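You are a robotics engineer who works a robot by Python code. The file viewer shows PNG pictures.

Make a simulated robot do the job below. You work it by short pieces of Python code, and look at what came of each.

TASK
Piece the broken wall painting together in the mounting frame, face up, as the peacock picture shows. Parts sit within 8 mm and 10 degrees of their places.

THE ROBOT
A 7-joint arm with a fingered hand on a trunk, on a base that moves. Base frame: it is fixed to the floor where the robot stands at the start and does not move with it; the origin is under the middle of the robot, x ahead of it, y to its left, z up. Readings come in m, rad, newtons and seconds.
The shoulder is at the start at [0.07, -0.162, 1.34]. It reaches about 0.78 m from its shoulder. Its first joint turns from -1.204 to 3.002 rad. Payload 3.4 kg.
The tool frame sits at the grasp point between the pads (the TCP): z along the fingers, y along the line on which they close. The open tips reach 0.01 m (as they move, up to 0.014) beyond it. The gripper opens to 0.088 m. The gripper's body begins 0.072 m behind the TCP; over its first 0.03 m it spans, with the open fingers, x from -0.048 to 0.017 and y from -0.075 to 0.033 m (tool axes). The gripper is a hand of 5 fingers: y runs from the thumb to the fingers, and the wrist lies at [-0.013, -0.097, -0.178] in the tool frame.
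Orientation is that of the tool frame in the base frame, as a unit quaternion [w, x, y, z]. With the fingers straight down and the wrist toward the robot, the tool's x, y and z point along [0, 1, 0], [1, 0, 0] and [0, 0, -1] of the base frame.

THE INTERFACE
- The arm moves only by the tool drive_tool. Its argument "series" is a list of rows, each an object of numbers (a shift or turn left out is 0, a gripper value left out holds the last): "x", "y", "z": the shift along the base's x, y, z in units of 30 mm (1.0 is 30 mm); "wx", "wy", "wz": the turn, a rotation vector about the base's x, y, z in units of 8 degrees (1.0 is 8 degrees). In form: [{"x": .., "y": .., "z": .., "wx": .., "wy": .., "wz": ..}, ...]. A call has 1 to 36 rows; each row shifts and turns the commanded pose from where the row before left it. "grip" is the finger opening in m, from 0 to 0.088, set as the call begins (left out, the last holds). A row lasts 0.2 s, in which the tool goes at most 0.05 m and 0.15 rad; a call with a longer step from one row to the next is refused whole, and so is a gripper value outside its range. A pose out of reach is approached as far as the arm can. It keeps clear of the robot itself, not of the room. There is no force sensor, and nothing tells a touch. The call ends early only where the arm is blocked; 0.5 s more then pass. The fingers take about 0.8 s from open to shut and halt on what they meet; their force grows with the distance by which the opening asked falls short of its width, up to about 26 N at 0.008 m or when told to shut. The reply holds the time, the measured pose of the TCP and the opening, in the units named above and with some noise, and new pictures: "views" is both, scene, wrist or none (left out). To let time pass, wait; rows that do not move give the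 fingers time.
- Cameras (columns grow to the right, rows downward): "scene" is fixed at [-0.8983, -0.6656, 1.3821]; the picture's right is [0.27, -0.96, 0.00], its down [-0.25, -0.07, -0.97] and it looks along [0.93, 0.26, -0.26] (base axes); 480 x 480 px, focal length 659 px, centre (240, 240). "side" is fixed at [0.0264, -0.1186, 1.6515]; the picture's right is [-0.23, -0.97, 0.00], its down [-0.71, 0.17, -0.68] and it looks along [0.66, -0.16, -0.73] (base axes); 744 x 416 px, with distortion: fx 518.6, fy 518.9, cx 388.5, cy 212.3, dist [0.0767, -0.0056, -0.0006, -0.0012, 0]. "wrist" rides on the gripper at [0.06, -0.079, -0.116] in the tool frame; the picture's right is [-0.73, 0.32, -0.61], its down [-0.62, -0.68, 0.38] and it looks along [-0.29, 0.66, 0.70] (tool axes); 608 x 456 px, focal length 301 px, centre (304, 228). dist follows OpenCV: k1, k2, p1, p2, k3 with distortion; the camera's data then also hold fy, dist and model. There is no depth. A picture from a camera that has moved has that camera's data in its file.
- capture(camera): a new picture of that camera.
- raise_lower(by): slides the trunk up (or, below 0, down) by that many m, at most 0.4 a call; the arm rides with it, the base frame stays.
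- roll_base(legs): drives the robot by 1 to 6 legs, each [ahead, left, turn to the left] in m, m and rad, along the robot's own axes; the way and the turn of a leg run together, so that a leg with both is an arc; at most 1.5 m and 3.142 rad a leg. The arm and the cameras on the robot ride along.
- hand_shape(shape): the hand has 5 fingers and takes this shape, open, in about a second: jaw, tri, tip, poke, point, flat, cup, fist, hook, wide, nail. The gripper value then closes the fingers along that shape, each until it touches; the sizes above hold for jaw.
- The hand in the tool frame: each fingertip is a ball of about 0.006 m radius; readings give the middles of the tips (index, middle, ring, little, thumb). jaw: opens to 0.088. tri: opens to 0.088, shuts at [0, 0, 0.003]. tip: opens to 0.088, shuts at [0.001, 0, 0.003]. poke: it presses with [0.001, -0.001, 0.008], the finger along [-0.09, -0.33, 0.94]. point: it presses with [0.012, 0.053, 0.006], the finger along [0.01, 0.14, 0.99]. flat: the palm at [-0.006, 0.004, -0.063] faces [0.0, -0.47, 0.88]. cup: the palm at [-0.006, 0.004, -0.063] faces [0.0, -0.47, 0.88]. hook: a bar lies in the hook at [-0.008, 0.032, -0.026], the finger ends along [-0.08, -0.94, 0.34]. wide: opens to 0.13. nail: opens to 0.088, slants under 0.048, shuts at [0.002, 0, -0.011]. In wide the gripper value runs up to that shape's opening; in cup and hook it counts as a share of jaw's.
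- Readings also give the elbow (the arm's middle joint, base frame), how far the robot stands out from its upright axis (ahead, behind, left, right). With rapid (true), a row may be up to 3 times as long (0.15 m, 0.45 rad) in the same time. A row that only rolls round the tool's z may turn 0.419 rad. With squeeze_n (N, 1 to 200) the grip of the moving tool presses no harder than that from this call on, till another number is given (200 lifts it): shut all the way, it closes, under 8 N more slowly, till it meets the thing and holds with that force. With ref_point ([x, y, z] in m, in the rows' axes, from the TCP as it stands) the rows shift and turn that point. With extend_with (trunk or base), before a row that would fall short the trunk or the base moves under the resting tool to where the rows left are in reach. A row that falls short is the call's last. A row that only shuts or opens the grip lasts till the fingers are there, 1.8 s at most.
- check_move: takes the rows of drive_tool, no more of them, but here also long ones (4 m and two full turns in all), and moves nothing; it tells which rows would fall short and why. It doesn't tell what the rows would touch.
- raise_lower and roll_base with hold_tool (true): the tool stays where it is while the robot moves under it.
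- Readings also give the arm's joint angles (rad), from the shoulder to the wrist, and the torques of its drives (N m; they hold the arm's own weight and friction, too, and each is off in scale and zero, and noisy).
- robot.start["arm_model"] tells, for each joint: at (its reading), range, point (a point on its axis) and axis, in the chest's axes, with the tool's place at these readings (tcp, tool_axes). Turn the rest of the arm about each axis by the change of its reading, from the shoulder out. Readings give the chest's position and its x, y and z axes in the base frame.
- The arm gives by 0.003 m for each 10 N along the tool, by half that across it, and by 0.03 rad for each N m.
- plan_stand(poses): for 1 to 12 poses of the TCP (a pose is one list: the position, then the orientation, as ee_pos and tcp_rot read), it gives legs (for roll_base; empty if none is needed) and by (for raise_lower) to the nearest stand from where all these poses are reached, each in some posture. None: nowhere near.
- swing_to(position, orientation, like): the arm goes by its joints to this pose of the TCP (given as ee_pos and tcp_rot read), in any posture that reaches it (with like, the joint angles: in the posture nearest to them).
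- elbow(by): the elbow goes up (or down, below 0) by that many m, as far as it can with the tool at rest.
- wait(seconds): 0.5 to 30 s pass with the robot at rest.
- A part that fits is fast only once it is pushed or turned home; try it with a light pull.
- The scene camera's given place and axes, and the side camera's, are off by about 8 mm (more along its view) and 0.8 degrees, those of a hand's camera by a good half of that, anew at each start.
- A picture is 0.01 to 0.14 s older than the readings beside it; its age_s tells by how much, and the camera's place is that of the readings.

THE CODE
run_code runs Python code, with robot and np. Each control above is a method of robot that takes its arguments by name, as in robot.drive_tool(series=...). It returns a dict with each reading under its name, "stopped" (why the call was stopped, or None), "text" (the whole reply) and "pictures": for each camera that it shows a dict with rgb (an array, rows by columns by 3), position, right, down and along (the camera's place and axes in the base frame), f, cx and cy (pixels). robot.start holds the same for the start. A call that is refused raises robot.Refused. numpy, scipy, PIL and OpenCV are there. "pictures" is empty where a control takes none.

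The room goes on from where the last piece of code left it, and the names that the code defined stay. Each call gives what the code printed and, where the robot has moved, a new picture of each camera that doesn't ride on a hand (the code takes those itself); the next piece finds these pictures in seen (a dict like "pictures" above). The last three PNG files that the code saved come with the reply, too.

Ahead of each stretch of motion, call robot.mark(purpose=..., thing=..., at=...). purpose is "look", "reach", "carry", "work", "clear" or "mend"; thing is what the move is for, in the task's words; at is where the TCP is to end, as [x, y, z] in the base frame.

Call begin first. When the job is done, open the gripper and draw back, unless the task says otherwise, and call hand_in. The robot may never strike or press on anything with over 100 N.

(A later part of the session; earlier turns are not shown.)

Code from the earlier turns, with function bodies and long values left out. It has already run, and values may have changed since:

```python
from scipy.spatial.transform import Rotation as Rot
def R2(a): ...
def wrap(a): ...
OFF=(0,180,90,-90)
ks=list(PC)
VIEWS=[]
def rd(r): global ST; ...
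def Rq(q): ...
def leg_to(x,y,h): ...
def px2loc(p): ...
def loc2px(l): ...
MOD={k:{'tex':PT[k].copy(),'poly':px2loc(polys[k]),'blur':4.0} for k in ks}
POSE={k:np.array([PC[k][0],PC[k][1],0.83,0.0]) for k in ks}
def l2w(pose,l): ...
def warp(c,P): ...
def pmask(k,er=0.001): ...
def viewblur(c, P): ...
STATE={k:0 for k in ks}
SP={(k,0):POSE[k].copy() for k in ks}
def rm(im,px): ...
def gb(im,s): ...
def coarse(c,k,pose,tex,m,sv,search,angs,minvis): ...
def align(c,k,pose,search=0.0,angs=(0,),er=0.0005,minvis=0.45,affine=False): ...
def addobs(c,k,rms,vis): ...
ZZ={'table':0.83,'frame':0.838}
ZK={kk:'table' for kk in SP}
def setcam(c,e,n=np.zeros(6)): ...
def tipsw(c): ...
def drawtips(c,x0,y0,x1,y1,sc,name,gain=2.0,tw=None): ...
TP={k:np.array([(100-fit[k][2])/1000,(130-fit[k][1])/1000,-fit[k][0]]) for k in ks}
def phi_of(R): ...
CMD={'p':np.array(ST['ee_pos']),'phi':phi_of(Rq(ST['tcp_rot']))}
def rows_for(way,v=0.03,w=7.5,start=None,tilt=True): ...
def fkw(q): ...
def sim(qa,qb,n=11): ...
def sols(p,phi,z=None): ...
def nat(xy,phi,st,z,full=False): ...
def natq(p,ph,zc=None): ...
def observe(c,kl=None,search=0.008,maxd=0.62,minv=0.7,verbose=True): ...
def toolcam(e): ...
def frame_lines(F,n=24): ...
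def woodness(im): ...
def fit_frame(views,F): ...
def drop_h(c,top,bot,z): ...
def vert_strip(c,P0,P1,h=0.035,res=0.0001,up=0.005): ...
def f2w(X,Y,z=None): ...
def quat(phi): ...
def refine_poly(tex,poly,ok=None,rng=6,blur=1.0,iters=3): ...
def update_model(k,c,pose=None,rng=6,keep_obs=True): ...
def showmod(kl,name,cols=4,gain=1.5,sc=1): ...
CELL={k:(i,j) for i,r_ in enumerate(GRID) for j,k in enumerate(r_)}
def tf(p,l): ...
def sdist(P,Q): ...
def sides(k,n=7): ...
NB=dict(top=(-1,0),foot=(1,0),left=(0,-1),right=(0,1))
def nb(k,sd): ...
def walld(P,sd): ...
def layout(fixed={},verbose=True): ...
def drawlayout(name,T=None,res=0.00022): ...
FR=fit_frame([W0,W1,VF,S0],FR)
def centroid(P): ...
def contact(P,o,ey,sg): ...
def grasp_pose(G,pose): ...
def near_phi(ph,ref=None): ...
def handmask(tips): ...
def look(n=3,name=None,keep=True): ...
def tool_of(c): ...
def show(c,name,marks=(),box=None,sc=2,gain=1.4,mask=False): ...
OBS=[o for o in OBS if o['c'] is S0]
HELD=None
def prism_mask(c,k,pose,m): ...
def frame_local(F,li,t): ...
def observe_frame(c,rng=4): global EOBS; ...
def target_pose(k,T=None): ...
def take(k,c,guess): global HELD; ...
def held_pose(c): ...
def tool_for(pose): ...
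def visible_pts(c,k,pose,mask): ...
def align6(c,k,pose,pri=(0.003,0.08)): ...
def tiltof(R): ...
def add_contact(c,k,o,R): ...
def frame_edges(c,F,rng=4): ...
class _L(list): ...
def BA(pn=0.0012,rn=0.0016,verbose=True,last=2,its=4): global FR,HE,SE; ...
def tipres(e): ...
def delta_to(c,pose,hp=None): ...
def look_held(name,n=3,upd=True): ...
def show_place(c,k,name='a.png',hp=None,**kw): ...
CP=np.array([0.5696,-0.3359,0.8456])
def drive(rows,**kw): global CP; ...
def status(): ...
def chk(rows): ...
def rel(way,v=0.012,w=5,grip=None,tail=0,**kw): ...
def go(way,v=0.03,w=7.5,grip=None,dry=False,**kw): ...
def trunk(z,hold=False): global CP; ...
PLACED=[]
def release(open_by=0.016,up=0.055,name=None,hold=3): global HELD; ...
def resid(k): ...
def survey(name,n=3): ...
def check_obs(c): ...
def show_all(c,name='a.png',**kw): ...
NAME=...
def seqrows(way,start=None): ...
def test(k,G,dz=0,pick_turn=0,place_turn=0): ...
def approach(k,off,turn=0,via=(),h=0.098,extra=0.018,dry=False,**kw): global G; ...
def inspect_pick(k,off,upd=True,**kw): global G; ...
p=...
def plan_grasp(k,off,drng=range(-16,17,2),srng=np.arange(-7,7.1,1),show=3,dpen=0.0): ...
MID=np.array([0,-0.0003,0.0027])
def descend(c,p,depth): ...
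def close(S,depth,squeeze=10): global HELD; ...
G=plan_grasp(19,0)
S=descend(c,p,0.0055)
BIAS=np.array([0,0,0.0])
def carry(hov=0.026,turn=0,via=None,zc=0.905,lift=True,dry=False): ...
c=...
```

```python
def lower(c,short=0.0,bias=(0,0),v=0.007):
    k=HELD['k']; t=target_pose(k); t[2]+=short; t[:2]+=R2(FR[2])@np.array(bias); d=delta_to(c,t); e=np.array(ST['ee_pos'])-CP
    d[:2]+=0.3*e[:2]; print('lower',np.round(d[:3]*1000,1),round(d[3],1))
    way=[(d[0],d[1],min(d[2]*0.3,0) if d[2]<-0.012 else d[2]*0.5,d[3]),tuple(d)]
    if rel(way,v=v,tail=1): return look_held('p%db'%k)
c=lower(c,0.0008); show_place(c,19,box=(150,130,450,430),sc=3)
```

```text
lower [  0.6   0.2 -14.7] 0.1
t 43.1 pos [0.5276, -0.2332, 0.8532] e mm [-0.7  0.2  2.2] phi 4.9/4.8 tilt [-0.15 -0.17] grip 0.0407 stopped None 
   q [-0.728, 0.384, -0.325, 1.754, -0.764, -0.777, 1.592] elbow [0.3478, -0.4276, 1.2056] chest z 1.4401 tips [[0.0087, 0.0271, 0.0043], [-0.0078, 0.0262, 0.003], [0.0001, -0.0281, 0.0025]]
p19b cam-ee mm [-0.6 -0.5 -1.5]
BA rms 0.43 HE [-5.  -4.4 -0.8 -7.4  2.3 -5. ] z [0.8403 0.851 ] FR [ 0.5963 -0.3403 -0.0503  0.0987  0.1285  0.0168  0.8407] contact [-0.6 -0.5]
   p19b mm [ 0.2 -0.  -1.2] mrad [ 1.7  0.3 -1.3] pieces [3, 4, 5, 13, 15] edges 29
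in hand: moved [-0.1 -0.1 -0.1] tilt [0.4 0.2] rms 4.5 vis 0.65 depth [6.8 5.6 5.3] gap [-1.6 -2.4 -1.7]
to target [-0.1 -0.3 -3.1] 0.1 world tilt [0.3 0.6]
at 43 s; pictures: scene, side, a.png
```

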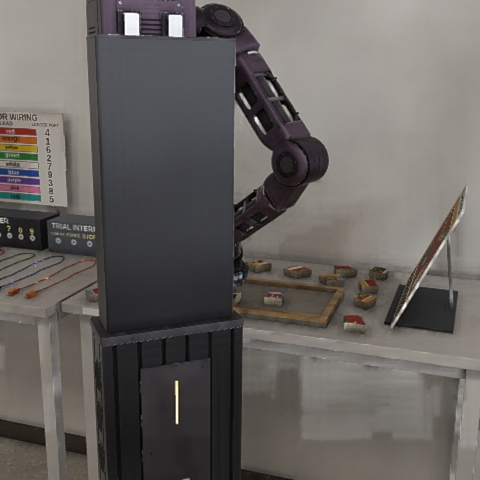

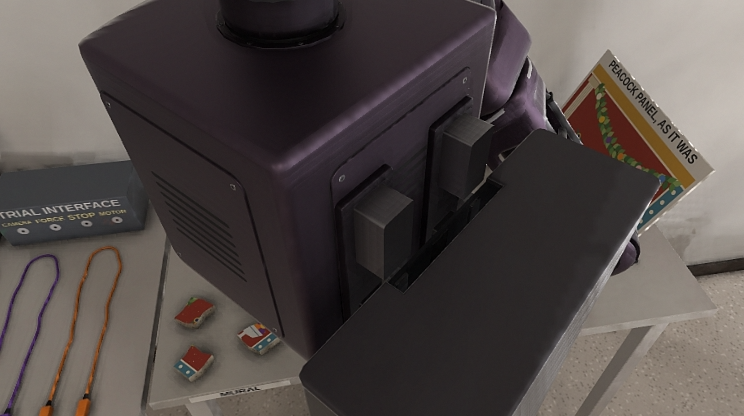

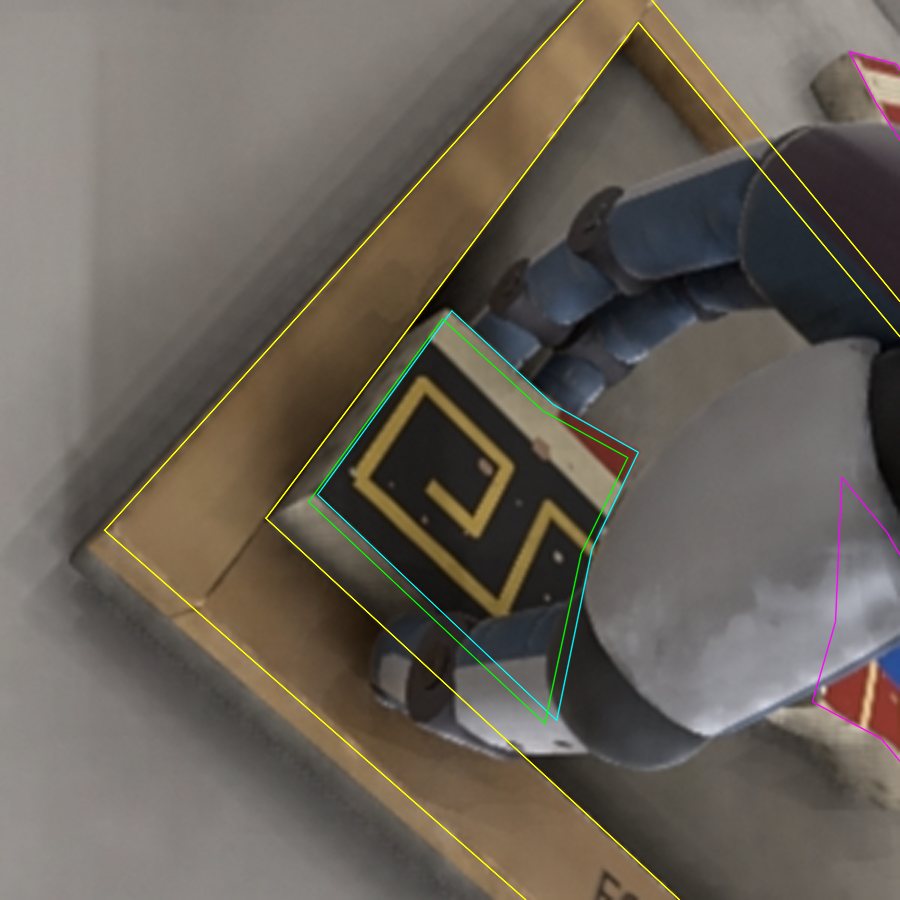

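```python
def release(open_by=0.016,up=0.055,hold=3,ease=0.0):
    global HELD
    k=HELD['k']; c=VIEWS[-1]; hp=held_pose(c); hp[2]=ZZ['frame']
    robot.mark(purpose='clear',thing=NAME[k],at=[float(x) for x in CP+[0,0,up]])
    rows,_=rows_for([(0,0,up-ease,0)],0.022,5,start=np.zeros(4))
    drive([{'z':float(ease/0.03)}]+[{}]*(hold-1)+rows,grip=float(ST['grip_width']+open_by)); status()
    HELD=None; POSE[k]=hp; SP[(k,STATE[k])]=hp.copy(); ZK[(k,STATE[k])]='frame'; PLACED.append(k)
    c=survey('r%d'%k); flat(c,[k]); return c
def flat(c,kl):
    tp,tR=tool_of(c)
    for k in kl:
        try:
            o,R,rms,vis=align6(c,k,POSE[k]); print('  piece',k,'dz mm %.1f'%((tp+tR@o)[2]*1000-ZZ['frame']*1000),'tilt',tiltof(tR@R),'rms %.1f vis %.2f'%(rms,vis))
        except Exception as ex: print('  piece',k,'not measured',ex)
c=release(ease=0.001); show_all(c,sc=1.5)
for k,off in ((18,90),(18,-90),(20,-90),(13,0),(13,180),(10,0)):
    G=plan_grasp(k,off,show=1,srng=np.arange(-6,6.1,2),drng=range(-16,17,4)); test(k,G)
```

```text
t 45.0 pos [0.5284, -0.2332, 0.9057] e mm [ 0.1  0.2 -0.3] phi 4.9/4.8 tilt [-0.07 -0.25] grip 0.0578 stopped None 
   q [-0.82, 0.461, -0.319, 2.012, -0.674, -0.925, 1.504] elbow [0.349, -0.4519, 1.2265] chest z 1.4402 tips [[0.0074, 0.0336, 0.0041], [-0.0076, 0.0338, 0.0041], [0.0007, -0.0361, 0.0021]]
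r19 cam-ee mm [-0.4  0.1  0.3]
BA rms 0.43 HE [-5.  -4.4 -0.9 -7.6  2.2 -5. ] z [0.8403 0.8513] FR [ 0.5963 -0.3403 -0.0502  0.0987  0.1285  0.0168  0.8407] contact [-0.6 -0.5]
   r19 mm [ 0.4  0.6 -0.5] mrad [0.3 1.7 0.2] pieces [2, 3, 4, 13, 15, 19] edges 39
placed: {14: (0.4, -0.7, 0.4), 19: (2.5, -0.2, 0.6)}
  piece 19 dz mm 0.6 tilt [ 0.  -0.1] rms 2.2 vis 0.93
cost 8.10 d -12 s 6 width 51.7 (6, -10, 11) 0.7
18 phi 5 -> 20 -> 75 every row is in reach
cost 1.29 d 0 s -2 width 51.8 (-1, -1, -6) 0.2
18 phi 5 -> -148 -> -93 would fall short: row 1, 2, 3, 4, 5 (row 1: the arm would meet the robot's body; short by 0.171 m and 2.007 rad; another posture of the arm reaches the last pose; with extend_with the robot looks for a place from which the rows are in reach)
cost 0.80 d 0 s -2 width 41.7 (-1, -1, -4) 0.2
20 phi 5 -> 134 -> 267 every row is in reach
cost 4.10 d -12 s 2 width 50.0 (3, -5, 12) 0.4
13 phi 5 -> 58 -> -15 every row is in reach
cost 1.64 d 0 s 0 width 49.9 (0, 0, -9) -0.0
13 phi 5 -> -110 -> -183 would fall short: row 1, 2, 3, 4, 5, 6 (row 1: the arm would meet the robot's body; short by 0.146 m and 1.257 rad; another posture of the arm reaches the last pose; with extend_with the robot looks for a place from which the rows are in reach)
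cost 0.52 d 0 s 2 width 47.9 (0, 0, 2) -0.1
10 phi 5 -> -114 -> -3 every row is in reach
at 45 s; pictures: scene, side, a.png
```

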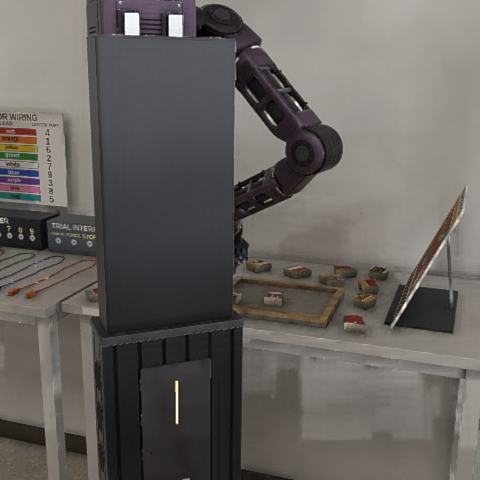

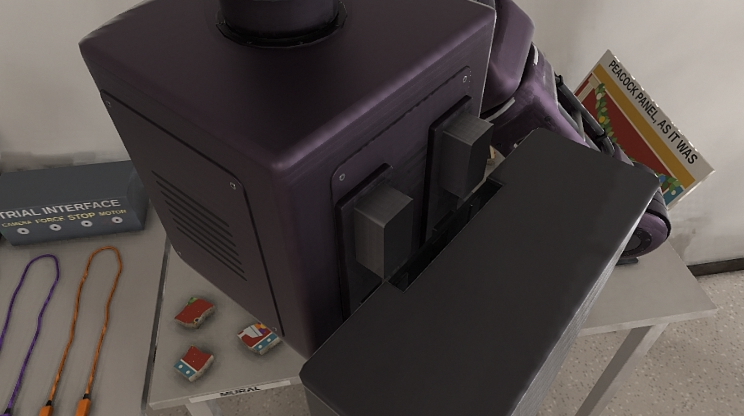

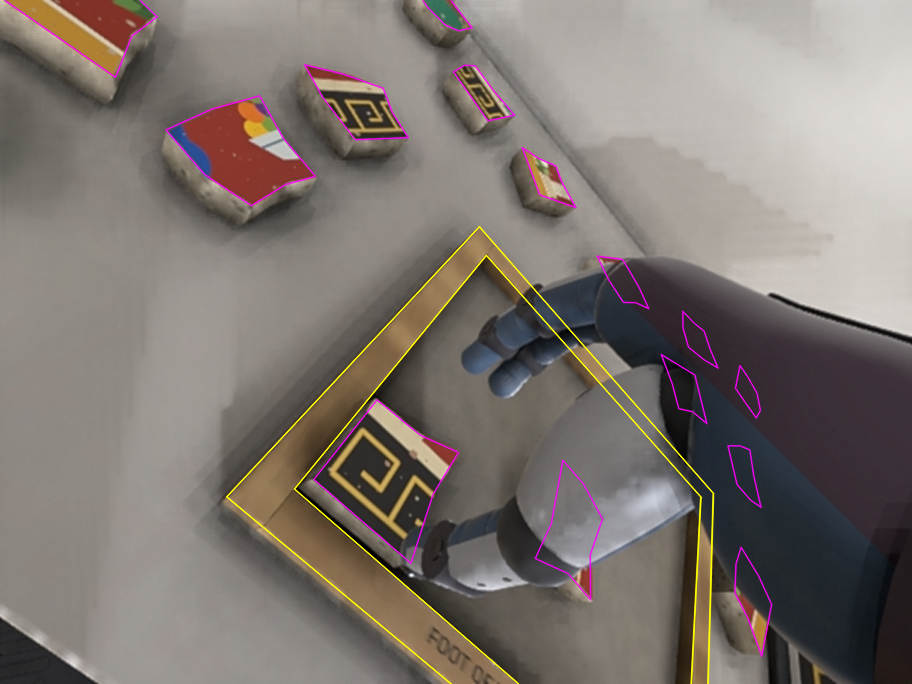

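```python
import io,contextlib
for k in ks:
    if k in PLACED: continue
    L=[]
    for off in OFF:
        b=io.StringIO()
        with contextlib.redirect_stdout(b): G_=plan_grasp(k,off,show=1,srng=np.arange(-6,6.1,1.5),drng=range(-18,19,3))
        L.append('%4d(pick %4.0f): %s'%(off,grasp_pose(G_,POSE[k])[2],' '.join(b.getvalue().split()[1:8]).replace('width','w')))
    print(k,CELL[k],' | '.join(L))
```

```text
1 (3, 3)    0(pick   -3): 0.35 d 0 s 0 w 47.3 |  180(pick  177): 0.24 d 0 s 0 w 47.8 |   90(pick   90): 3.48 d 3 s 2 w 37.1 |  -90(pick  -90): 3.13 d 3 s 0 w 37.5
2 (2, 1)    0(pick  169): 1.41 d -12 s 0 w 53.4 |  180(pick  -11): 0.42 d -12 s 0 w 54.1 |   90(pick  -95): 1.33 d -6 s 3 w 57.3 |  -90(pick   94): 3.80 d 3 s -3 w 56.6
3 (3, 4)    0(pick   -7): 1.58 d 6 s 2 w 46.0 |  180(pick  167): 1.23 d 0 s -3 w 45.2 |   90(pick   80): 2.28 d 3 s -3 w 55.5 |  -90(pick -106): 1.16 d -3 s 2 w 56.5
4 (0, 0)    0(pick  140): 3.76 d 3 s -4 w 46.7 |  180(pick  -37): 1.52 d 6 s 2 w 48.0 |   90(pick -133): 0.01 d 0 s 0 w 47.2 |  -90(pick   44): 0.64 d -3 s 0 w 47.5
5 (2, 0)    0(pick  -22): 1.24 d 15 s 0 w 50.5 |  180(pick  161): 1.43 d 18 s 0 w 50.5 |   90(pick   53): 0.25 d 0 s 0 w 47.9 |  -90(pick -130): 0.42 d -3 s -2 w 47.9
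6 (1, 2)    0(pick -160): 0.64 d -9 s 2 w 45.7 |  180(pick   17): 0.69 d -12 s -2 w 46.8 |   90(pick  -55): 1.13 d 6 s 0 w 53.1 |  -90(pick  122): 0.97 d 3 s 0 w 52.7
7 (3, 2)    0(pick -103): 1.51 d 3 s -2 w 45.6 |  180(pick   74): 0.28 d 0 s 0 w 47.5 |   90(pick  -22): 4.55 d -6 s 4 w 52.7 |  -90(pick  167): 1.08 d 3 s -3 w 53.2
8 (0, 4)    0(pick   25): 1.92 d 0 s 0 w 46.8 |  180(pick -155): 0.68 d 0 s 2 w 47.6 |   90(pick  124): 2.48 d 9 s 2 w 50.6 |  -90(pick  -62): 3.98 d 3 s -4 w 49.2
9 (0, 2)    0(pick  110): 0.32 d 0 s 0 w 41.2 |  180(pick  -76): 1.22 d -6 s 0 w 41.7 |   90(pick -160): 6.26 d 0 s 4 w 55.1 |  -90(pick   38): 6.65 d 18 s -6 w 56.9
10 (0, 1)    0(pick -114): 1.01 d 0 s 3 w 47.9 |  180(pick   72): 4.16 d 6 s -4 w 47.2 |   90(pick  -30): 0.37 d -6 s 0 w 47.1 |  -90(pick  144): 1.20 d -12 s 2 w 48.2
11 (1, 3)    0(pick  103): 2.67 d 0 s 0 w 37.9 |  180(pick  -77): 0.84 d 0 s 0 w 38.2 |   90(pick -176): 2.37 d -9 s -2 w 52.3 |  -90(pick    4): 3.19 d -9 s 0 w 51.3
12 (1, 0)    0(pick  163): 0.69 d 15 s 2 w 41.1 |  180(pick  -23): 0.97 d 9 s 0 w 41.7 |   90(pick -122): 1.27 d 0 s -3 w 47.6 |  -90(pick   67): 2.46 d 9 s 0 w 49.2
13 (3, 1)    0(pick   58): 4.03 d -12 s 2 w 49.9 |  180(pick -110): 1.64 d 0 s 0 w 49.9 |   90(pick  160): 9.40 d 0 s -4 w 54.5 |  -90(pick  -29): 1.51 d -9 s 2 w 54.4
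15 (2, 3)    0(pick   90): 0.16 d 3 s 0 w 46.8 |  180(pick  -96): 0.71 d -3 s 2 w 48.0 |   90(pick  171): 0.17 d -6 s 0 w 53.4 |  -90(pick  -12): 1.04 d -9 s -2 w 54.0
16 (0, 3)    0(pick -167): 1.15 d 0 s -2 w 54.8 |  180(pick   13): 0.83 d 0 s 2 w 53.5 |   90(pick  -68): 1.74 d 9 s 3 w 47.0 |  -90(pick  112): 2.02 d 9 s -3 w 45.4
17 (1, 1)    0(pick   56): 1.00 d 9 s 2 w 37.2 |  180(pick -127): 3.67 d 6 s -2 w 37.5 |   90(pick  152): 0.87 d 15 s 0 w 50.4 |  -90(pick  -34): 0.51 d 9 s 0 w 51.0
18 (2, 4)    0(pick  -43): 0.66 d 15 s 0 w 52.4 |  180(pick  134): 0.98 d 12 s -2 w 52.0 |   90(pick   20): 7.92 d -12 s 4 w 51.3 |  -90(pick -148): 1.09 d 0 s -2 w 51.7
20 (1, 4)    0(pick -133): 1.25 d 3 s 0 w 39.2 |  180(pick   50): 0.52 d 6 s 0 w 41.0 |   90(pick  -40): 1.29 d 6 s 0 w 43.3 |  -90(pick  134): 1.36 d 0 s -3 w 41.7
at 45 s; pictures: none, as the robot has not moved
```

```python
if approach(8,0,h=0.128):
    trunk(1.41); c,p=inspect_pick(8,0)
```

```text
cost 1.92 d 0 s 0 width 46.8 (0, 0, 10) 0.1
t 48.0 pos [0.7888, -0.4469, 0.9674] e mm [ 0.2  0.2 -0.9] phi 24.9/25.1 tilt [0. 0.] grip 0.0655 stopped None 
   q [-0.925, 1.222, 0.058, 1.326, -0.204, 0.112, 1.6] elbow [0.5422, -0.5045, 1.3521] chest z 1.4412 tips [[0.0066, 0.0385, 0.0044], [-0.0073, 0.0381, 0.0041], [-0.0007, -0.0391, 0.0031]]
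t 49.0 pos [0.7882, -0.4466, 0.9354] e mm [-0.4  0.5 -1.7] phi 24.9/25.1 tilt [-0.06 -0.1 ] grip 0.0655 stopped None 
   q [-0.92, 1.21, 0.068, 1.323, -0.316, 0.115, 1.696] elbow [0.5406, -0.5073, 1.3245] chest z 1.4097 tips [[0.0066, 0.0385, 0.0044], [-0.0073, 0.0381, 0.0041], [-0.0007, -0.0391, 0.0031]]
h8 cam-ee mm [-0.9  0.6 -0.5]
BA rms 0.43 HE [-5.  -4.5 -0.8 -7.5  2.1 -5.3] z [0.8403 0.8513] FR [ 0.5961 -0.3403 -0.0505  0.0987  0.1285  0.0168  0.8407] contact [-0.6 -0.5]
   h8 mm [ 1.7 -0.6  0.8] mrad [-0.7  0.9  0.5] pieces [4, 5, 6, 8] edges 14
placed: {14: (0.5, -0.7, 0.4), 19: (2.6, -0.2, 0.6)}
vis 1.0 rms 5.561614583357122
cost 1.80 d 0 s 0 width 47.0 (-1, -1, 9) 0.1
cost 1.92 d 0 s 1 width 47.1 (-1, -1, 9) 0.1
clearance to others mm 20.9 to itself [9.  9.1 8.9]
at 49 s; pictures: scene, side, a.png, b.png
```

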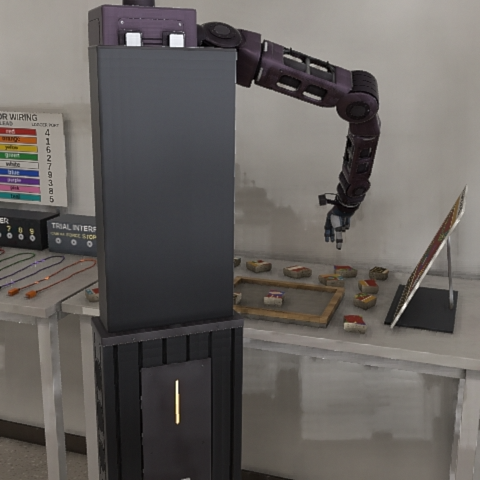

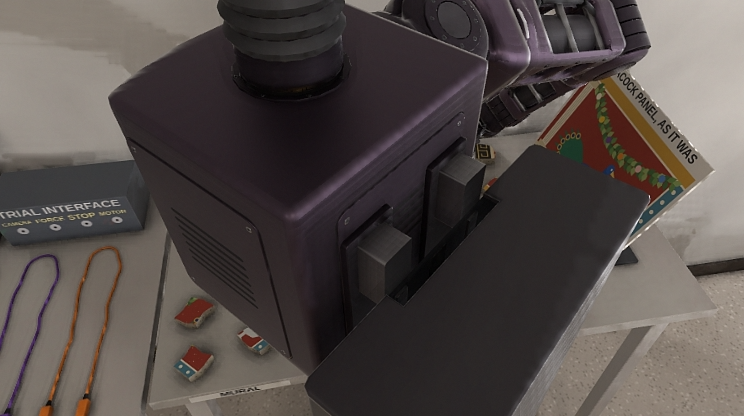

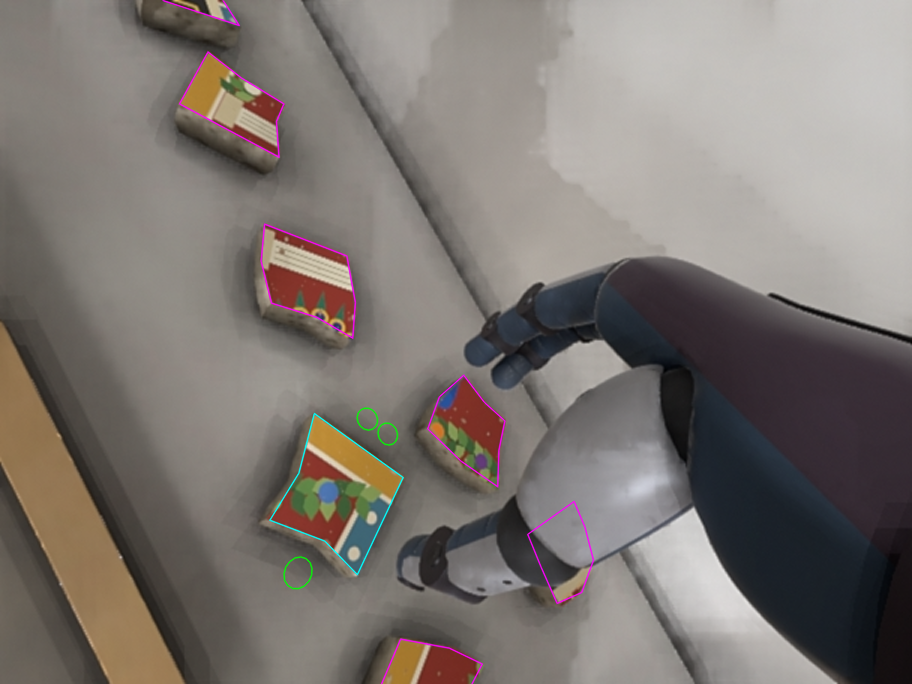

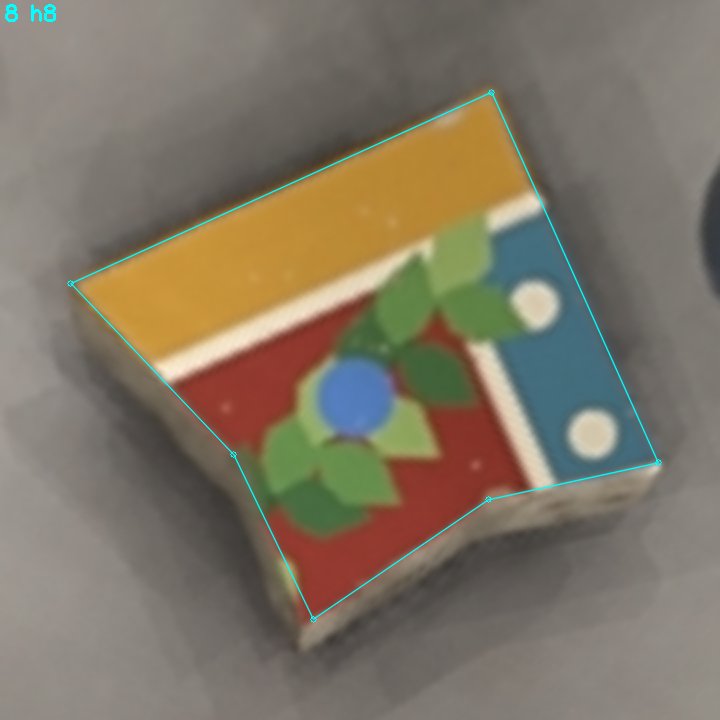

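```python
def grip_ok(c):
    k=HELD['k']; tips=(c['tips'][[0,1,4]]-HELD['o'])@HELD['R']; g=sdist(tips[:,:2],MOD[k]['poly'])-0.006
    return g.max()<0.001 and g.min()>-0.005 and (-tips[:,2]).min()>0.002 and np.abs(HELD['R'][:2,2]).max()<0.1
def pick(c,p,depth=0.005):
    S=descend(c,p,depth-0.0005)
    if S and S['gap'].min()>0.0015 and 0.001<S['depth']<0.011:
        c=close(S,depth); return grip_ok(c)
    return False
if pick(c,p) and carry(0.018,zc=0.895):
    c=look_held('p8a'); add_contact(c,8,HELD['o'],HELD['R']); show_place(c,8,'b.png',sc=1.5)
```

```text
descend [-0.0011 -0.0001 -0.0985] -0.02083333522847397
t 51.4 pos [0.7866, -0.4454, 0.8388] e mm [-0.8  1.8  0.2] phi 24.9/25.1 tilt [-0.06 -0.1 ] grip 0.0655 stopped None 
   q [-0.323, 0.929, -0.274, 0.789, -0.449, 0.335, 1.524] elbow [0.5359, -0.4485, 1.2179] chest z 1.4096 tips [[0.0066, 0.0385, 0.0044], [-0.0073, 0.0381, 0.0041], [-0.0007, -0.0391, 0.0031]]
g8 cam-ee mm [-0.3  0.9 -0.1]
at grasp: offset in tool mm [-1.7  1.3] depth [6.4 6.  4.9] gap [ 7.9  7.7 10.3] tilt [-0.2 -0.1] rms 7.1 vis 0.81
trim {'x': 0.06305464545015206, 'y': -0.03389384324473462}
t 54.1 pos [0.7881, -0.4474, 0.8396] e mm [-1.2  0.8  1. ] phi 24.9/25.1 tilt [-0.06 -0.1 ] grip 0.0417 stopped None 
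   q [-0.305, 0.927, -0.281, 0.764, -0.452, 0.351, 1.524] elbow [0.5447, -0.4474, 1.2183] chest z 1.4096 tips [[0.0077, 0.0263, 0.0025], [-0.0072, 0.0257, 0.0034], [-0.0001, -0.0287, 0.0025]]
c8 cam-ee mm [ 0.3  0.4 -1.5]
held: shift in tool [ 2.8 -2.5 -0.2] turn 0.7 depth [4.7 5.6 4.6] gap [-1.8 -2.  -2.1] tilt [ 0.2 -0.1] rms 5.7 vis 0.68
t 56.0 pos [0.6656, -0.4445, 0.8686] e mm [-0.8  2.2  1.5] phi -2.1/-2.2 tilt [-0.17 -0.16] grip 0.0417 stopped None 
   q [-0.949, 0.771, 0.117, 1.56, -0.312, -0.358, 1.635] elbow [0.423, -0.5099, 1.2548] chest z 1.4096 tips [[0.0072, 0.0262, 0.0029], [-0.0072, 0.0257, 0.0034], [-0.0001, -0.0287, 0.0025]]
p8a cam-ee mm [-0.1  1.1 -1.5]
BA rms 0.43 HE [-5.1 -4.5 -0.8 -7.4  1.9 -5.4] z [0.8403 0.8513] FR [ 0.5961 -0.3403 -0.0507  0.0987  0.1285  0.0167  0.8408] contact [-0.7 -0.6]
   p8a mm [ 1.1 -0.5 -1.4] mrad [0.4 0.6 0.5] pieces [5, 6, 10] edges 37
in hand: moved [ 0.1 -0.2  0.1] tilt [-0.6 -0.1] rms 6.0 vis 0.67 depth [5.1 5.4 4.4] gap [-1.7 -1.8 -2.2]
to target [ -0.1  -1.8 -17.4] 0.1 world tilt [-0.1 -0.4]
at 56 s; pictures: scene, side, a.png, b.png
```

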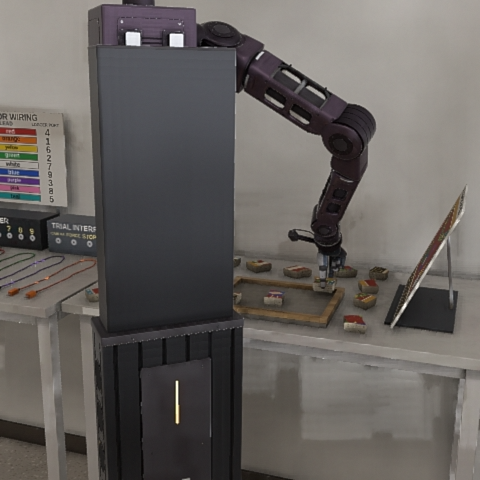

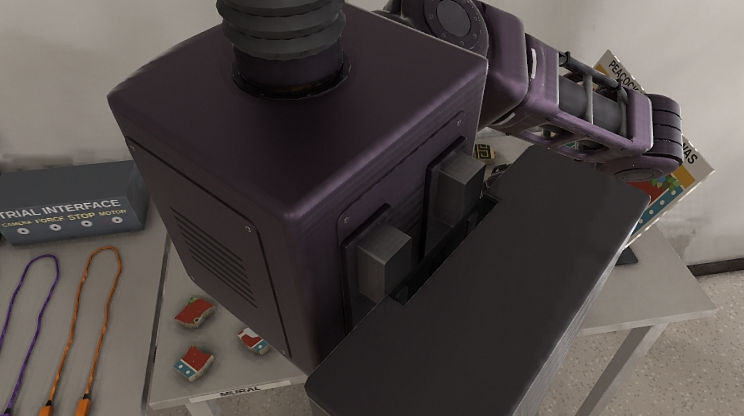

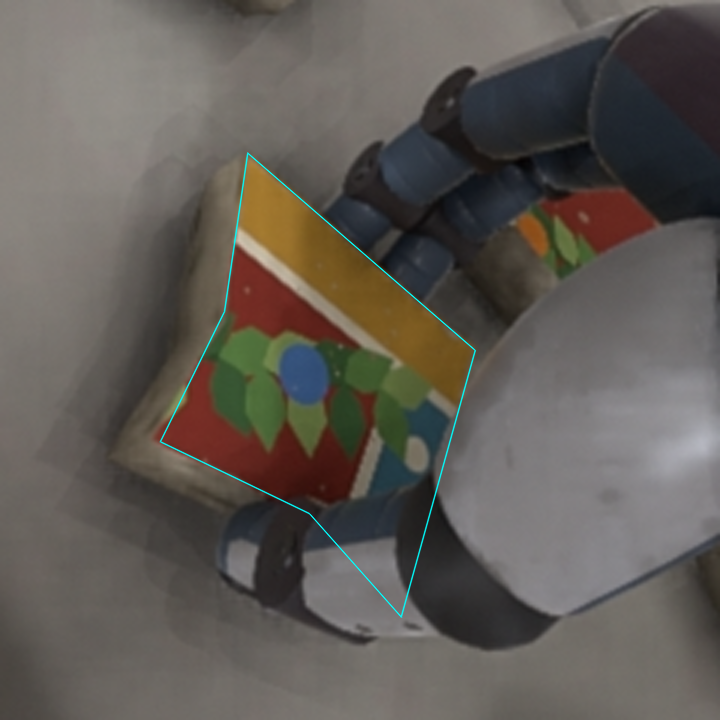

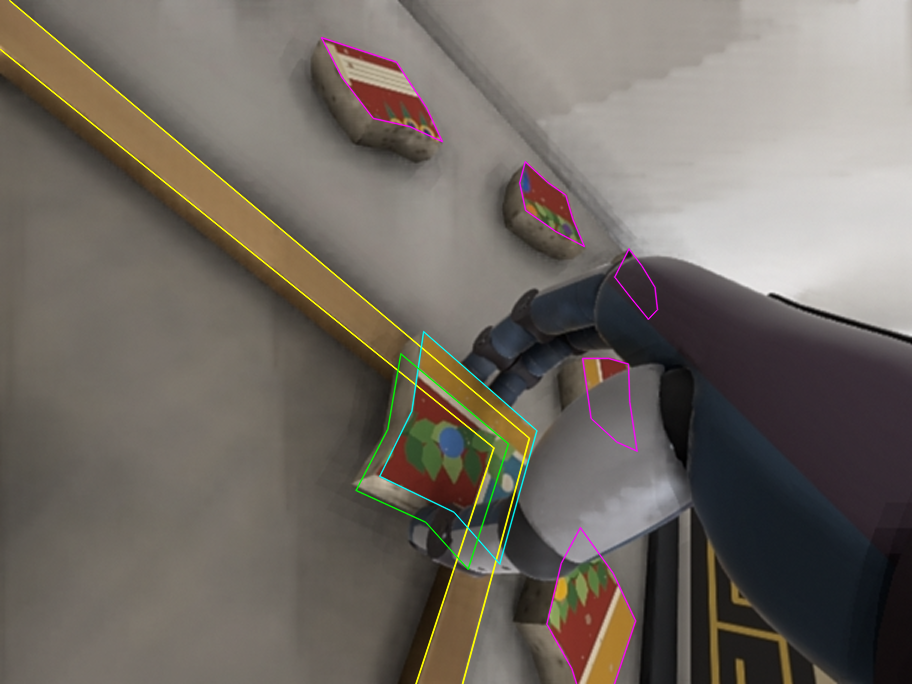

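```python
c=lower(c,0.0003); show_place(c,8,box=(150,130,450,430),sc=3)
```

```text
lower [ -0.4  -1.2 -17.1] 0.1
t 57.2 pos [0.6642, -0.4463, 0.8522] e mm [-1.8  1.6  2.1] phi -1.9/-2.1 tilt [-0.   -0.16] grip 0.0417 stopped None 
   q [-0.89, 0.733, 0.099, 1.48, -0.342, -0.309, 1.618] elbow [0.4192, -0.4992, 1.2444] chest z 1.4097 tips [[0.0072, 0.0262, 0.0029], [-0.0072, 0.0257, 0.0034], [-0.0001, -0.0287, 0.0025]]
p8b cam-ee mm [ 0.4  0.1 -0.6]
BA rms 0.43 HE [-5.1 -4.5 -0.7 -7.2  1.8 -5.5] z [0.8403 0.8513] FR [ 0.5961 -0.3402 -0.0508  0.0988  0.1285  0.0167  0.8407] contact [-1.  -0.9  0.7]
   p8b mm [ 0.7 -0.8 -0.7] mrad [0.8 0.  1. ] pieces [5, 6, 10] edges 33
in hand: moved [ 0.1 -0.1 -0.1] tilt [-0.4 -0.2] rms 5.4 vis 0.67 depth [5.2 5.6 4.6] gap [-1.6 -1.7 -2.3]
to target [ 1.7  0.7 -2.2] 0.1 world tilt [-0.3 -0.2]
at 57 s; pictures: scene, side, a.png
```

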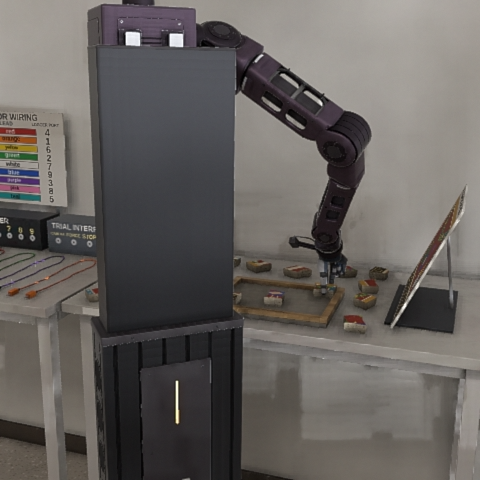

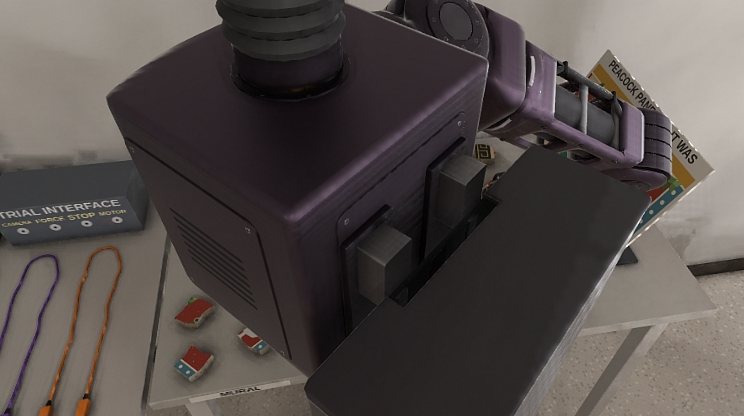

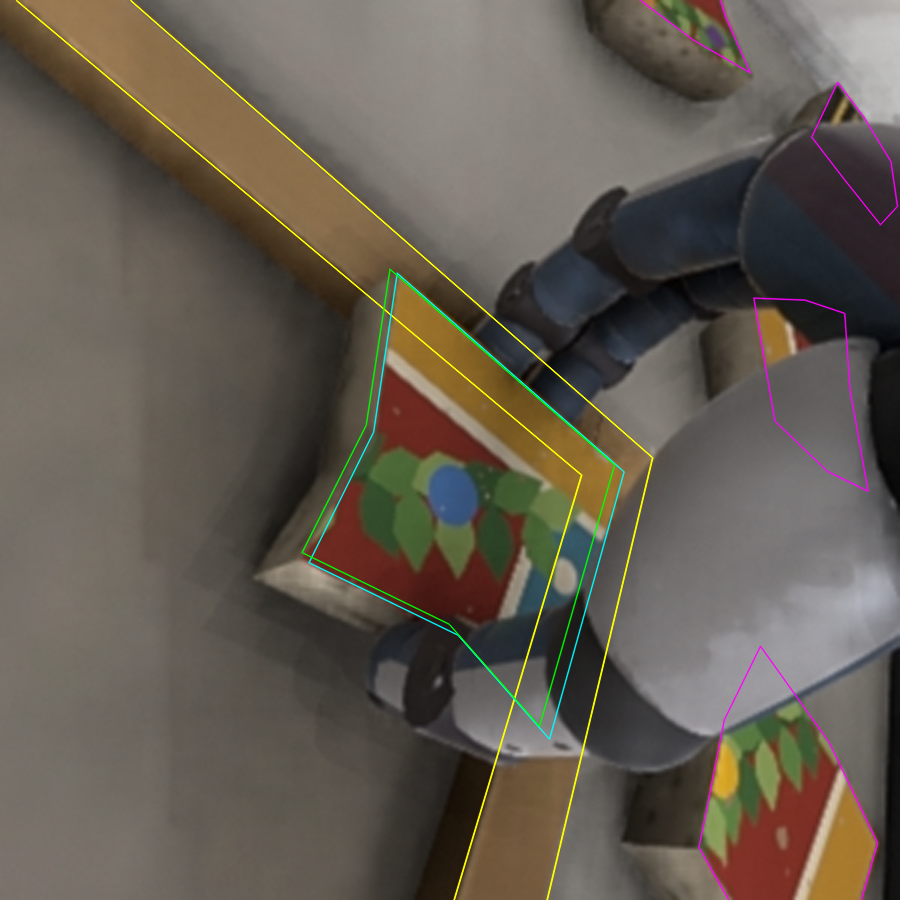

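```python
c=release(); show_all(c,sc=1.5)
G=plan_grasp(18,180,show=1); test(18,G)
```

```text
t 60.3 pos [0.6636, -0.4464, 0.9054] e mm [-2.4  1.5  0.3] phi -2.2/-2.1 tilt [-0.09 -0.24] grip 0.0579 stopped None 
   q [-1.11, 0.84, 0.197, 1.71, -0.284, -0.417, 1.693] elbow [0.4273, -0.5261, 1.2942] chest z 1.4098 tips [[0.0075, 0.035, 0.0026], [-0.0073, 0.0353, 0.0033], [0.0004, -0.0368, 0.0029]]
r8 cam-ee mm [-0.8 -0.3 -2.7]
BA rms 0.42 HE [-5.1 -4.5 -0.7 -7.2  1.7 -5.5] z [0.8403 0.8515] FR [ 0.5961 -0.3401 -0.0508  0.0988  0.1285  0.0167  0.8407] contact [-1.  -0.9  0.6]
   r8 mm [ 0.5 -0.8 -0.3] mrad [ 0.3 -0.1  1.5] pieces [5, 6, 8, 10] edges 47
placed: {14: (0.4, -0.7, 0.4), 19: (2.4, -0.1, 0.6), 8: (-2.5, -1.3, -0.2)}
  piece 8 dz mm 0.4 tilt [-0.  0.] rms 2.0 vis 0.93
cost 0.97 d 14 s -1 width 52.0 (5, -12, 1) -0.2
18 phi -2 -> 136 -> 191 every row is in reach
at 60 s; pictures: scene, side, a.png
```

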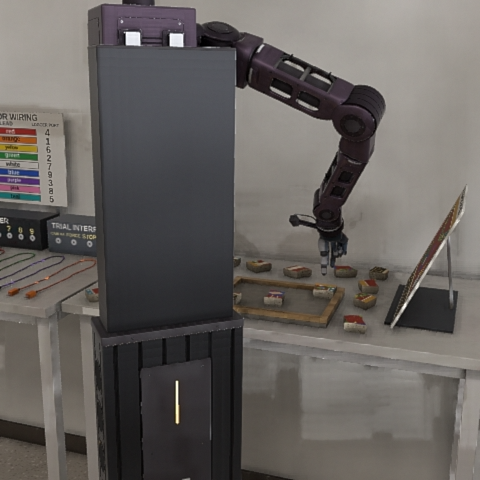

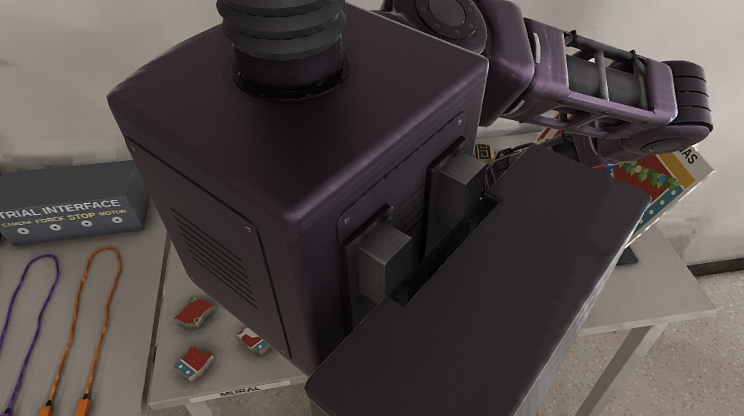

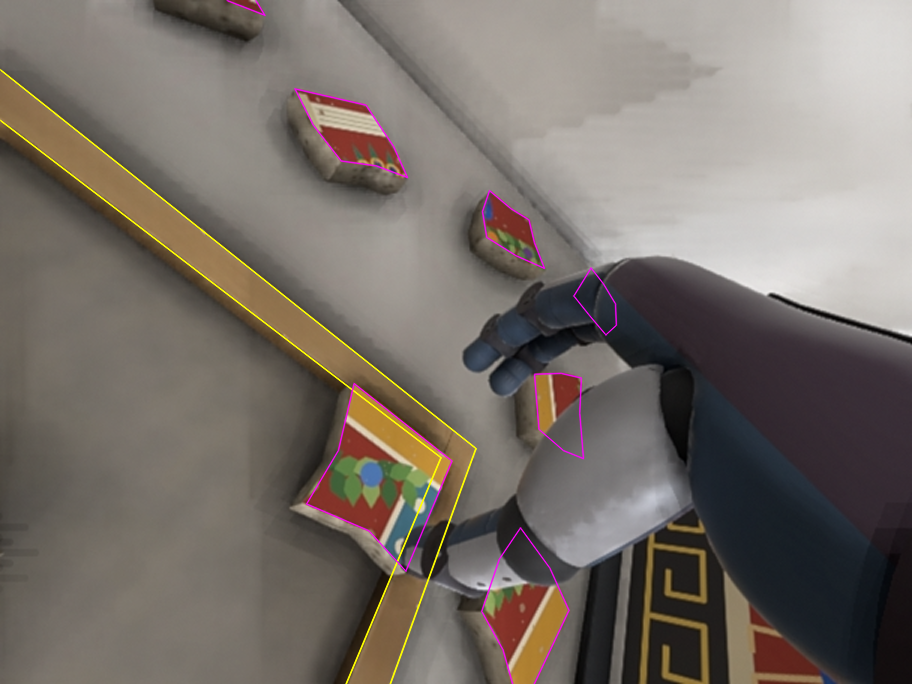

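```python
def close(S,depth,squeeze=10):
    global HELD
    k=G['k']; row={}
    dz=S['depth']-depth; dxy=S['tR']@np.r_[S['off'],0]
    if abs(dz)>0.0014: row['z']=float(dz/0.03)
    if abs(S['off'][0])>0.0028 or abs(S['off'][1])>0.004: row['x']=float(dxy[0]/.03); row['y']=float(dxy[1]/.03)
    if row: print('trim',row); drive([row,{}])
    drive([{},{},{},{}],grip=0.0,squeeze_n=squeeze); status()
    c=look(3,'c%d'%k); tp,tR=tool_of(c); g=POSE[k].copy()
    o,R,rms,vis=align6(c,k,g); tips=(c['tips'][[0,1,4]]-o)@R
    HELD=dict(k=k,o=o,R=R); POSE[k]=None; STATE[k]+=1
    print('held: shift in tool',np.round((o-S['o'])*1000,1),'turn %.1f'%np.degrees(Rot.from_matrix(R@S['R'].T).as_rotvec()[2]),'depth',np.round(-tips[:,2]*1000,1),'gap',np.round(sdist(tips[:,:2],MOD[k]['poly'])*1000-6,1),'tilt',tiltof(R),'rms %.1f vis %.2f'%(rms,vis))
    show(c,'a.png',[(l2w(held_pose(c),MOD[k]['poly']),(0,255,255))],box=(200,170,440,410),sc=2)
    return c
G=plan_grasp(20,-90,show=1); test(20,G)
if approach(20,-90): c,p=inspect_pick(20,-90); test(20,G)
```

```text
cost 0.80 d 0 s -2 width 41.7 (-1, -1, -4) 0.2
20 phi -2 -> 134 -> 267 every row is in reach
cost 0.80 d 0 s -2 width 41.7 (-1, -1, -4) 0.2
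t 65.7 pos [0.4941, 0.1046, 0.9383] e mm [-2.4  2.1  0. ] phi 133.3/133.6 tilt [0.06 0.15] grip 0.0594 stopped None 
   q [0.833, 0.44, -1.634, 1.641, 1.161, -0.682, -0.513] elbow [0.6506, -0.1896, 1.2114] chest z 1.4088 tips [[0.0068, 0.0368, 0.0028], [-0.0069, 0.0367, 0.0034], [0.0004, -0.0368, 0.0029]]
h20 cam-ee mm [-2.  -0.4 -0.9]
BA rms 0.43 HE [-5.1 -4.5 -0.6 -7.1  1.7 -5.5] z [0.8402 0.8514] FR [ 0.5961 -0.3403 -0.0508  0.0987  0.1285  0.0167  0.8407] contact [-1.2 -1.   0.5]
   h20 mm [-0.8  1.9  0.9] mrad [-0.9 -0.3 -0.1] pieces [20] edges 0
placed: {14: (0.4, -0.7, 0.4), 19: (2.5, -0.1, 0.6), 8: (-2.5, -1.3, -0.2)}
vis 1.0 rms 8.131589072339672
cost 0.74 d 0 s -1 width 41.6 (-1, -1, -5) 0.2
cost 0.76 d -2 s -2 width 41.6 (1, 1, -3) -0.2
clearance to others mm 41.1 to itself [ 9.9 10.1  9.7]
20 phi 134 -> 134 -> 267 every row is in reach
at 66 s; pictures: scene, side, a.png, b.png
```

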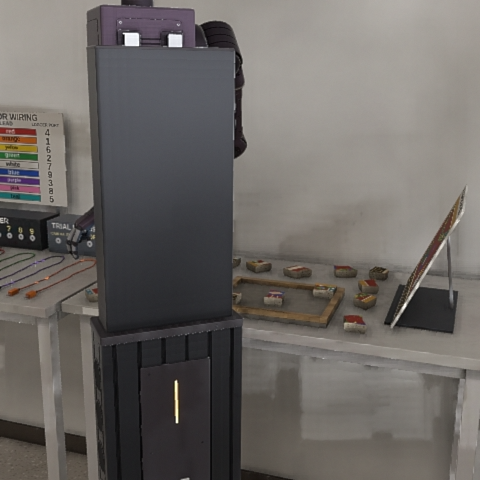

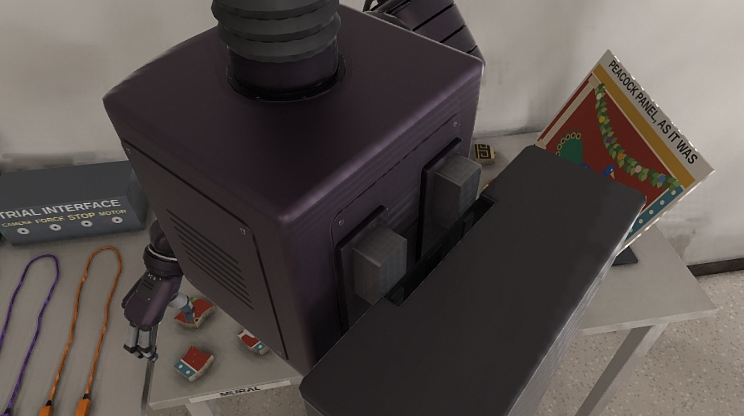

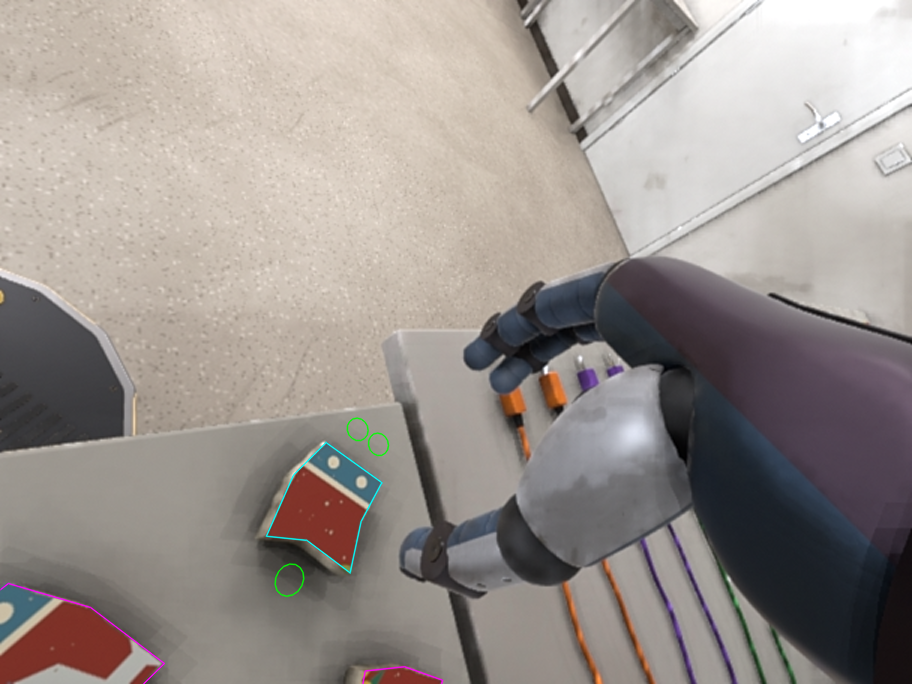

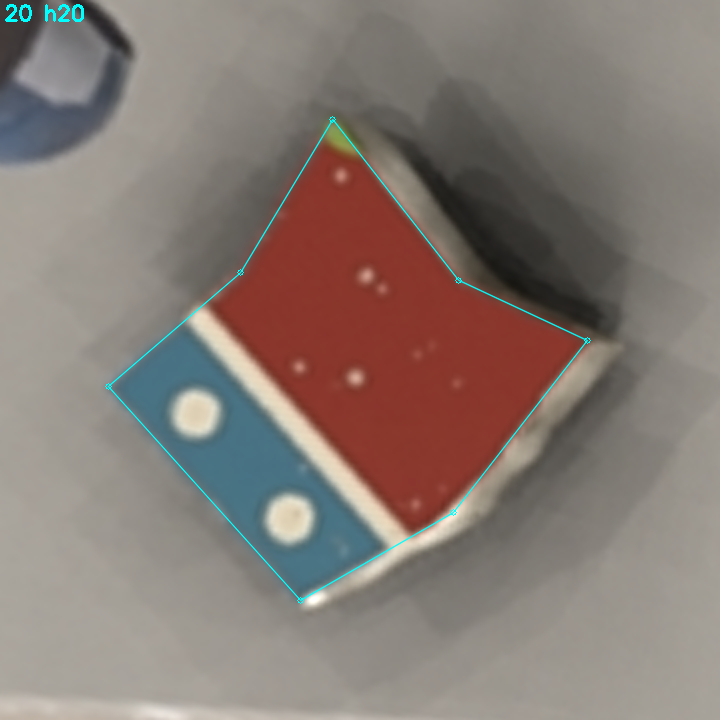

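```python
def resync(a=0.6):
    global CP
    CP=CP+a*(np.array(ST['ee_pos'])-CP)
_go=go
def go(way,**kw):
    ok=_go(way,**kw)
    if ok and not kw.get('dry'): resync()
    return ok
resync(0.8)
AIM={}
def aim_pose(k):
    T=TP[k].copy()
    if k in AIM: T=T+np.array(AIM[k])*[.001,.001,np.pi/180]
    return target_pose(k,T)
def carry(hov=0.026,turn=0,via=None,zc=0.905,lift=True,dry=False):
    k=HELD['k']; tg,ph=tool_for(aim_pose(k)); ph=near_phi(ph)+turn
    if not dry: robot.mark(purpose='carry',thing=NAME[k],at=[float(x) for x in tg])
    way=[(CP[0],CP[1],CP[2]+0.035,CMD['phi'])] if lift else []
    way+=list(via) if via is not None else [((CP[0]+tg[0])/2,(CP[1]+tg[1])/2,zc,(CMD['phi']+ph)/2)]
    way+=[(tg[0],tg[1],tg[2]+hov+0.015,ph),(tg[0],tg[1],tg[2]+hov,ph)]
    return go(way,dry=dry)
def in_frame(pose): return np.r_[R2(-FR[2])@(pose[:2]-FR[:2]),pose[3]-FR[2]]
def gaps(k,pose):
    "least gap (mm) from piece k at pose to each placed neighbour and each rail"
    P=tf(in_frame(pose),MOD[k]['poly']); D=np.concatenate([np.linspace(P[i-1],P[i],8) for i in range(len(P))]); out={}
    for j in PLACED:
        if j==k or POSE[j] is None: continue
        Q=tf(in_frame(POSE[j]),MOD[j]['poly']); g=min(sdist(D,Q).min(),sdist(Q,P).min())*1000
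        if g<9: out[j]=round(float(g),1)
    for sd in NB:
        g=walld(P,sd).min()*1000
        if g<9: out[sd]=round(float(g),1)
    return out
def lower(c,short=0.0,v=0.007):
    k=HELD['k']; t=aim_pose(k); t[2]+=short; d=delta_to(c,t)
    print('lower',np.round(d[:3]*1000,1),round(d[3],1),'aimed gaps',gaps(k,t))
    way=[(d[0],d[1],max(d[2]*0.3,-0.005),d[3]),tuple(d)]
    if rel(way,v=v,tail=1):
        c=look_held('p%db'%k); print('gaps now',gaps(k,held_pose(c)),'frame offset',np.round((in_frame(held_pose(c))-TP[k])[:2]*1000,1)); return c
AIM[20]=(-2.5,0,0)
if pick(c,p,0.0045) and carry(0.026):
    c=look_held('p20a'); add_contact(c,20,HELD['o'],HELD['R']); show_place(c,20,'b.png',sc=1.5); print(gaps(20,held_pose(c)))
```

```text
descend [ 0.0032 -0.0047 -0.0999] -0.01945586011214573
t 67.5 pos [0.4974, 0.099, 0.8373] e mm [-0.3 -0.5 -1.1] phi 133.3/133.6 tilt [0. 0.] grip 0.0594 stopped None 
   q [0.679, 0.305, -1.641, 1.199, 1.429, -0.518, -0.983] elbow [0.6042, -0.1718, 1.1696] chest z 1.4089 tips [[0.0068, 0.0368, 0.0028], [-0.0069, 0.0367, 0.0034], [0.0004, -0.0368, 0.0029]]
g20 cam-ee mm [-0.4  1.  -0.4]
at grasp: offset in tool mm [-0.1  1.1] depth [4.9 5.6 5.5] gap [ 9.1  9.3 10.3] tilt [0.4 0.4] rms 3.8 vis 0.95
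t 69.4 pos [0.4974, 0.0991, 0.8372] e mm [-0.3 -0.4 -1.2] phi 133.3/133.6 tilt [0. 0.] grip 0.037 stopped None 
   q [0.679, 0.304, -1.642, 1.199, 1.426, -0.517, -0.979] elbow [0.6042, -0.1718, 1.1696] chest z 1.4088 tips [[0.007, 0.023, 0.0031], [-0.0076, 0.0228, 0.0029], [-0.0003, -0.0263, 0.0012]]
c20 cam-ee mm [-0.6  1.  -0.4]
held: shift in tool [ 0.  -1.9 -0.6] turn -0.9 depth [5.8 5.7 4.4] gap [-2.8 -2.9 -1.6] tilt [0.4 0.5] rms 3.7 vis 0.66
t 75.4 pos [0.6151, -0.4487, 0.8749] e mm [ 0.7 -0.2  0.5] phi -93.4/266.5 tilt [-0.45  0.13] grip 0.0368 stopped None 
   q [0.777, 1.227, -2.272, 1.719, 0.754, -0.981, -2.836] elbow [0.6484, -0.4164, 1.3048] chest z 1.4083 tips [[0.007, 0.023, 0.0031], [-0.0076, 0.0228, 0.0029], [-0.0003, -0.0263, 0.0012]]
p20a cam-ee mm [ 0.9  0.4 -0.4]
BA rms 0.42 HE [-5.1 -4.5 -0.6 -7.1  1.6 -5.4] z [0.8402 0.8518] FR [ 0.5962 -0.3402 -0.0507  0.0988  0.1285  0.0167  0.8407] contact [-1.2 -1.1  0.5]
   p20a mm [-0.3 -0.7 -0.7] mrad [ 0.2 -0.9  0.8] pieces [8, 9, 10] edges 22
in hand: moved [0.1 0.2 0.6] tilt [2.  1.6] rms 3.8 vis 0.67 depth [4.5 4.8 4.3] gap [-3.  -2.9 -1.4]
to target [  1.5   0.7 -24.5] 0.9 world tilt [ 2.2 -1.9]
{8: 0.6, 'right': 0.3}
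at 75 s; pictures: scene, side, a.png, b.png
```

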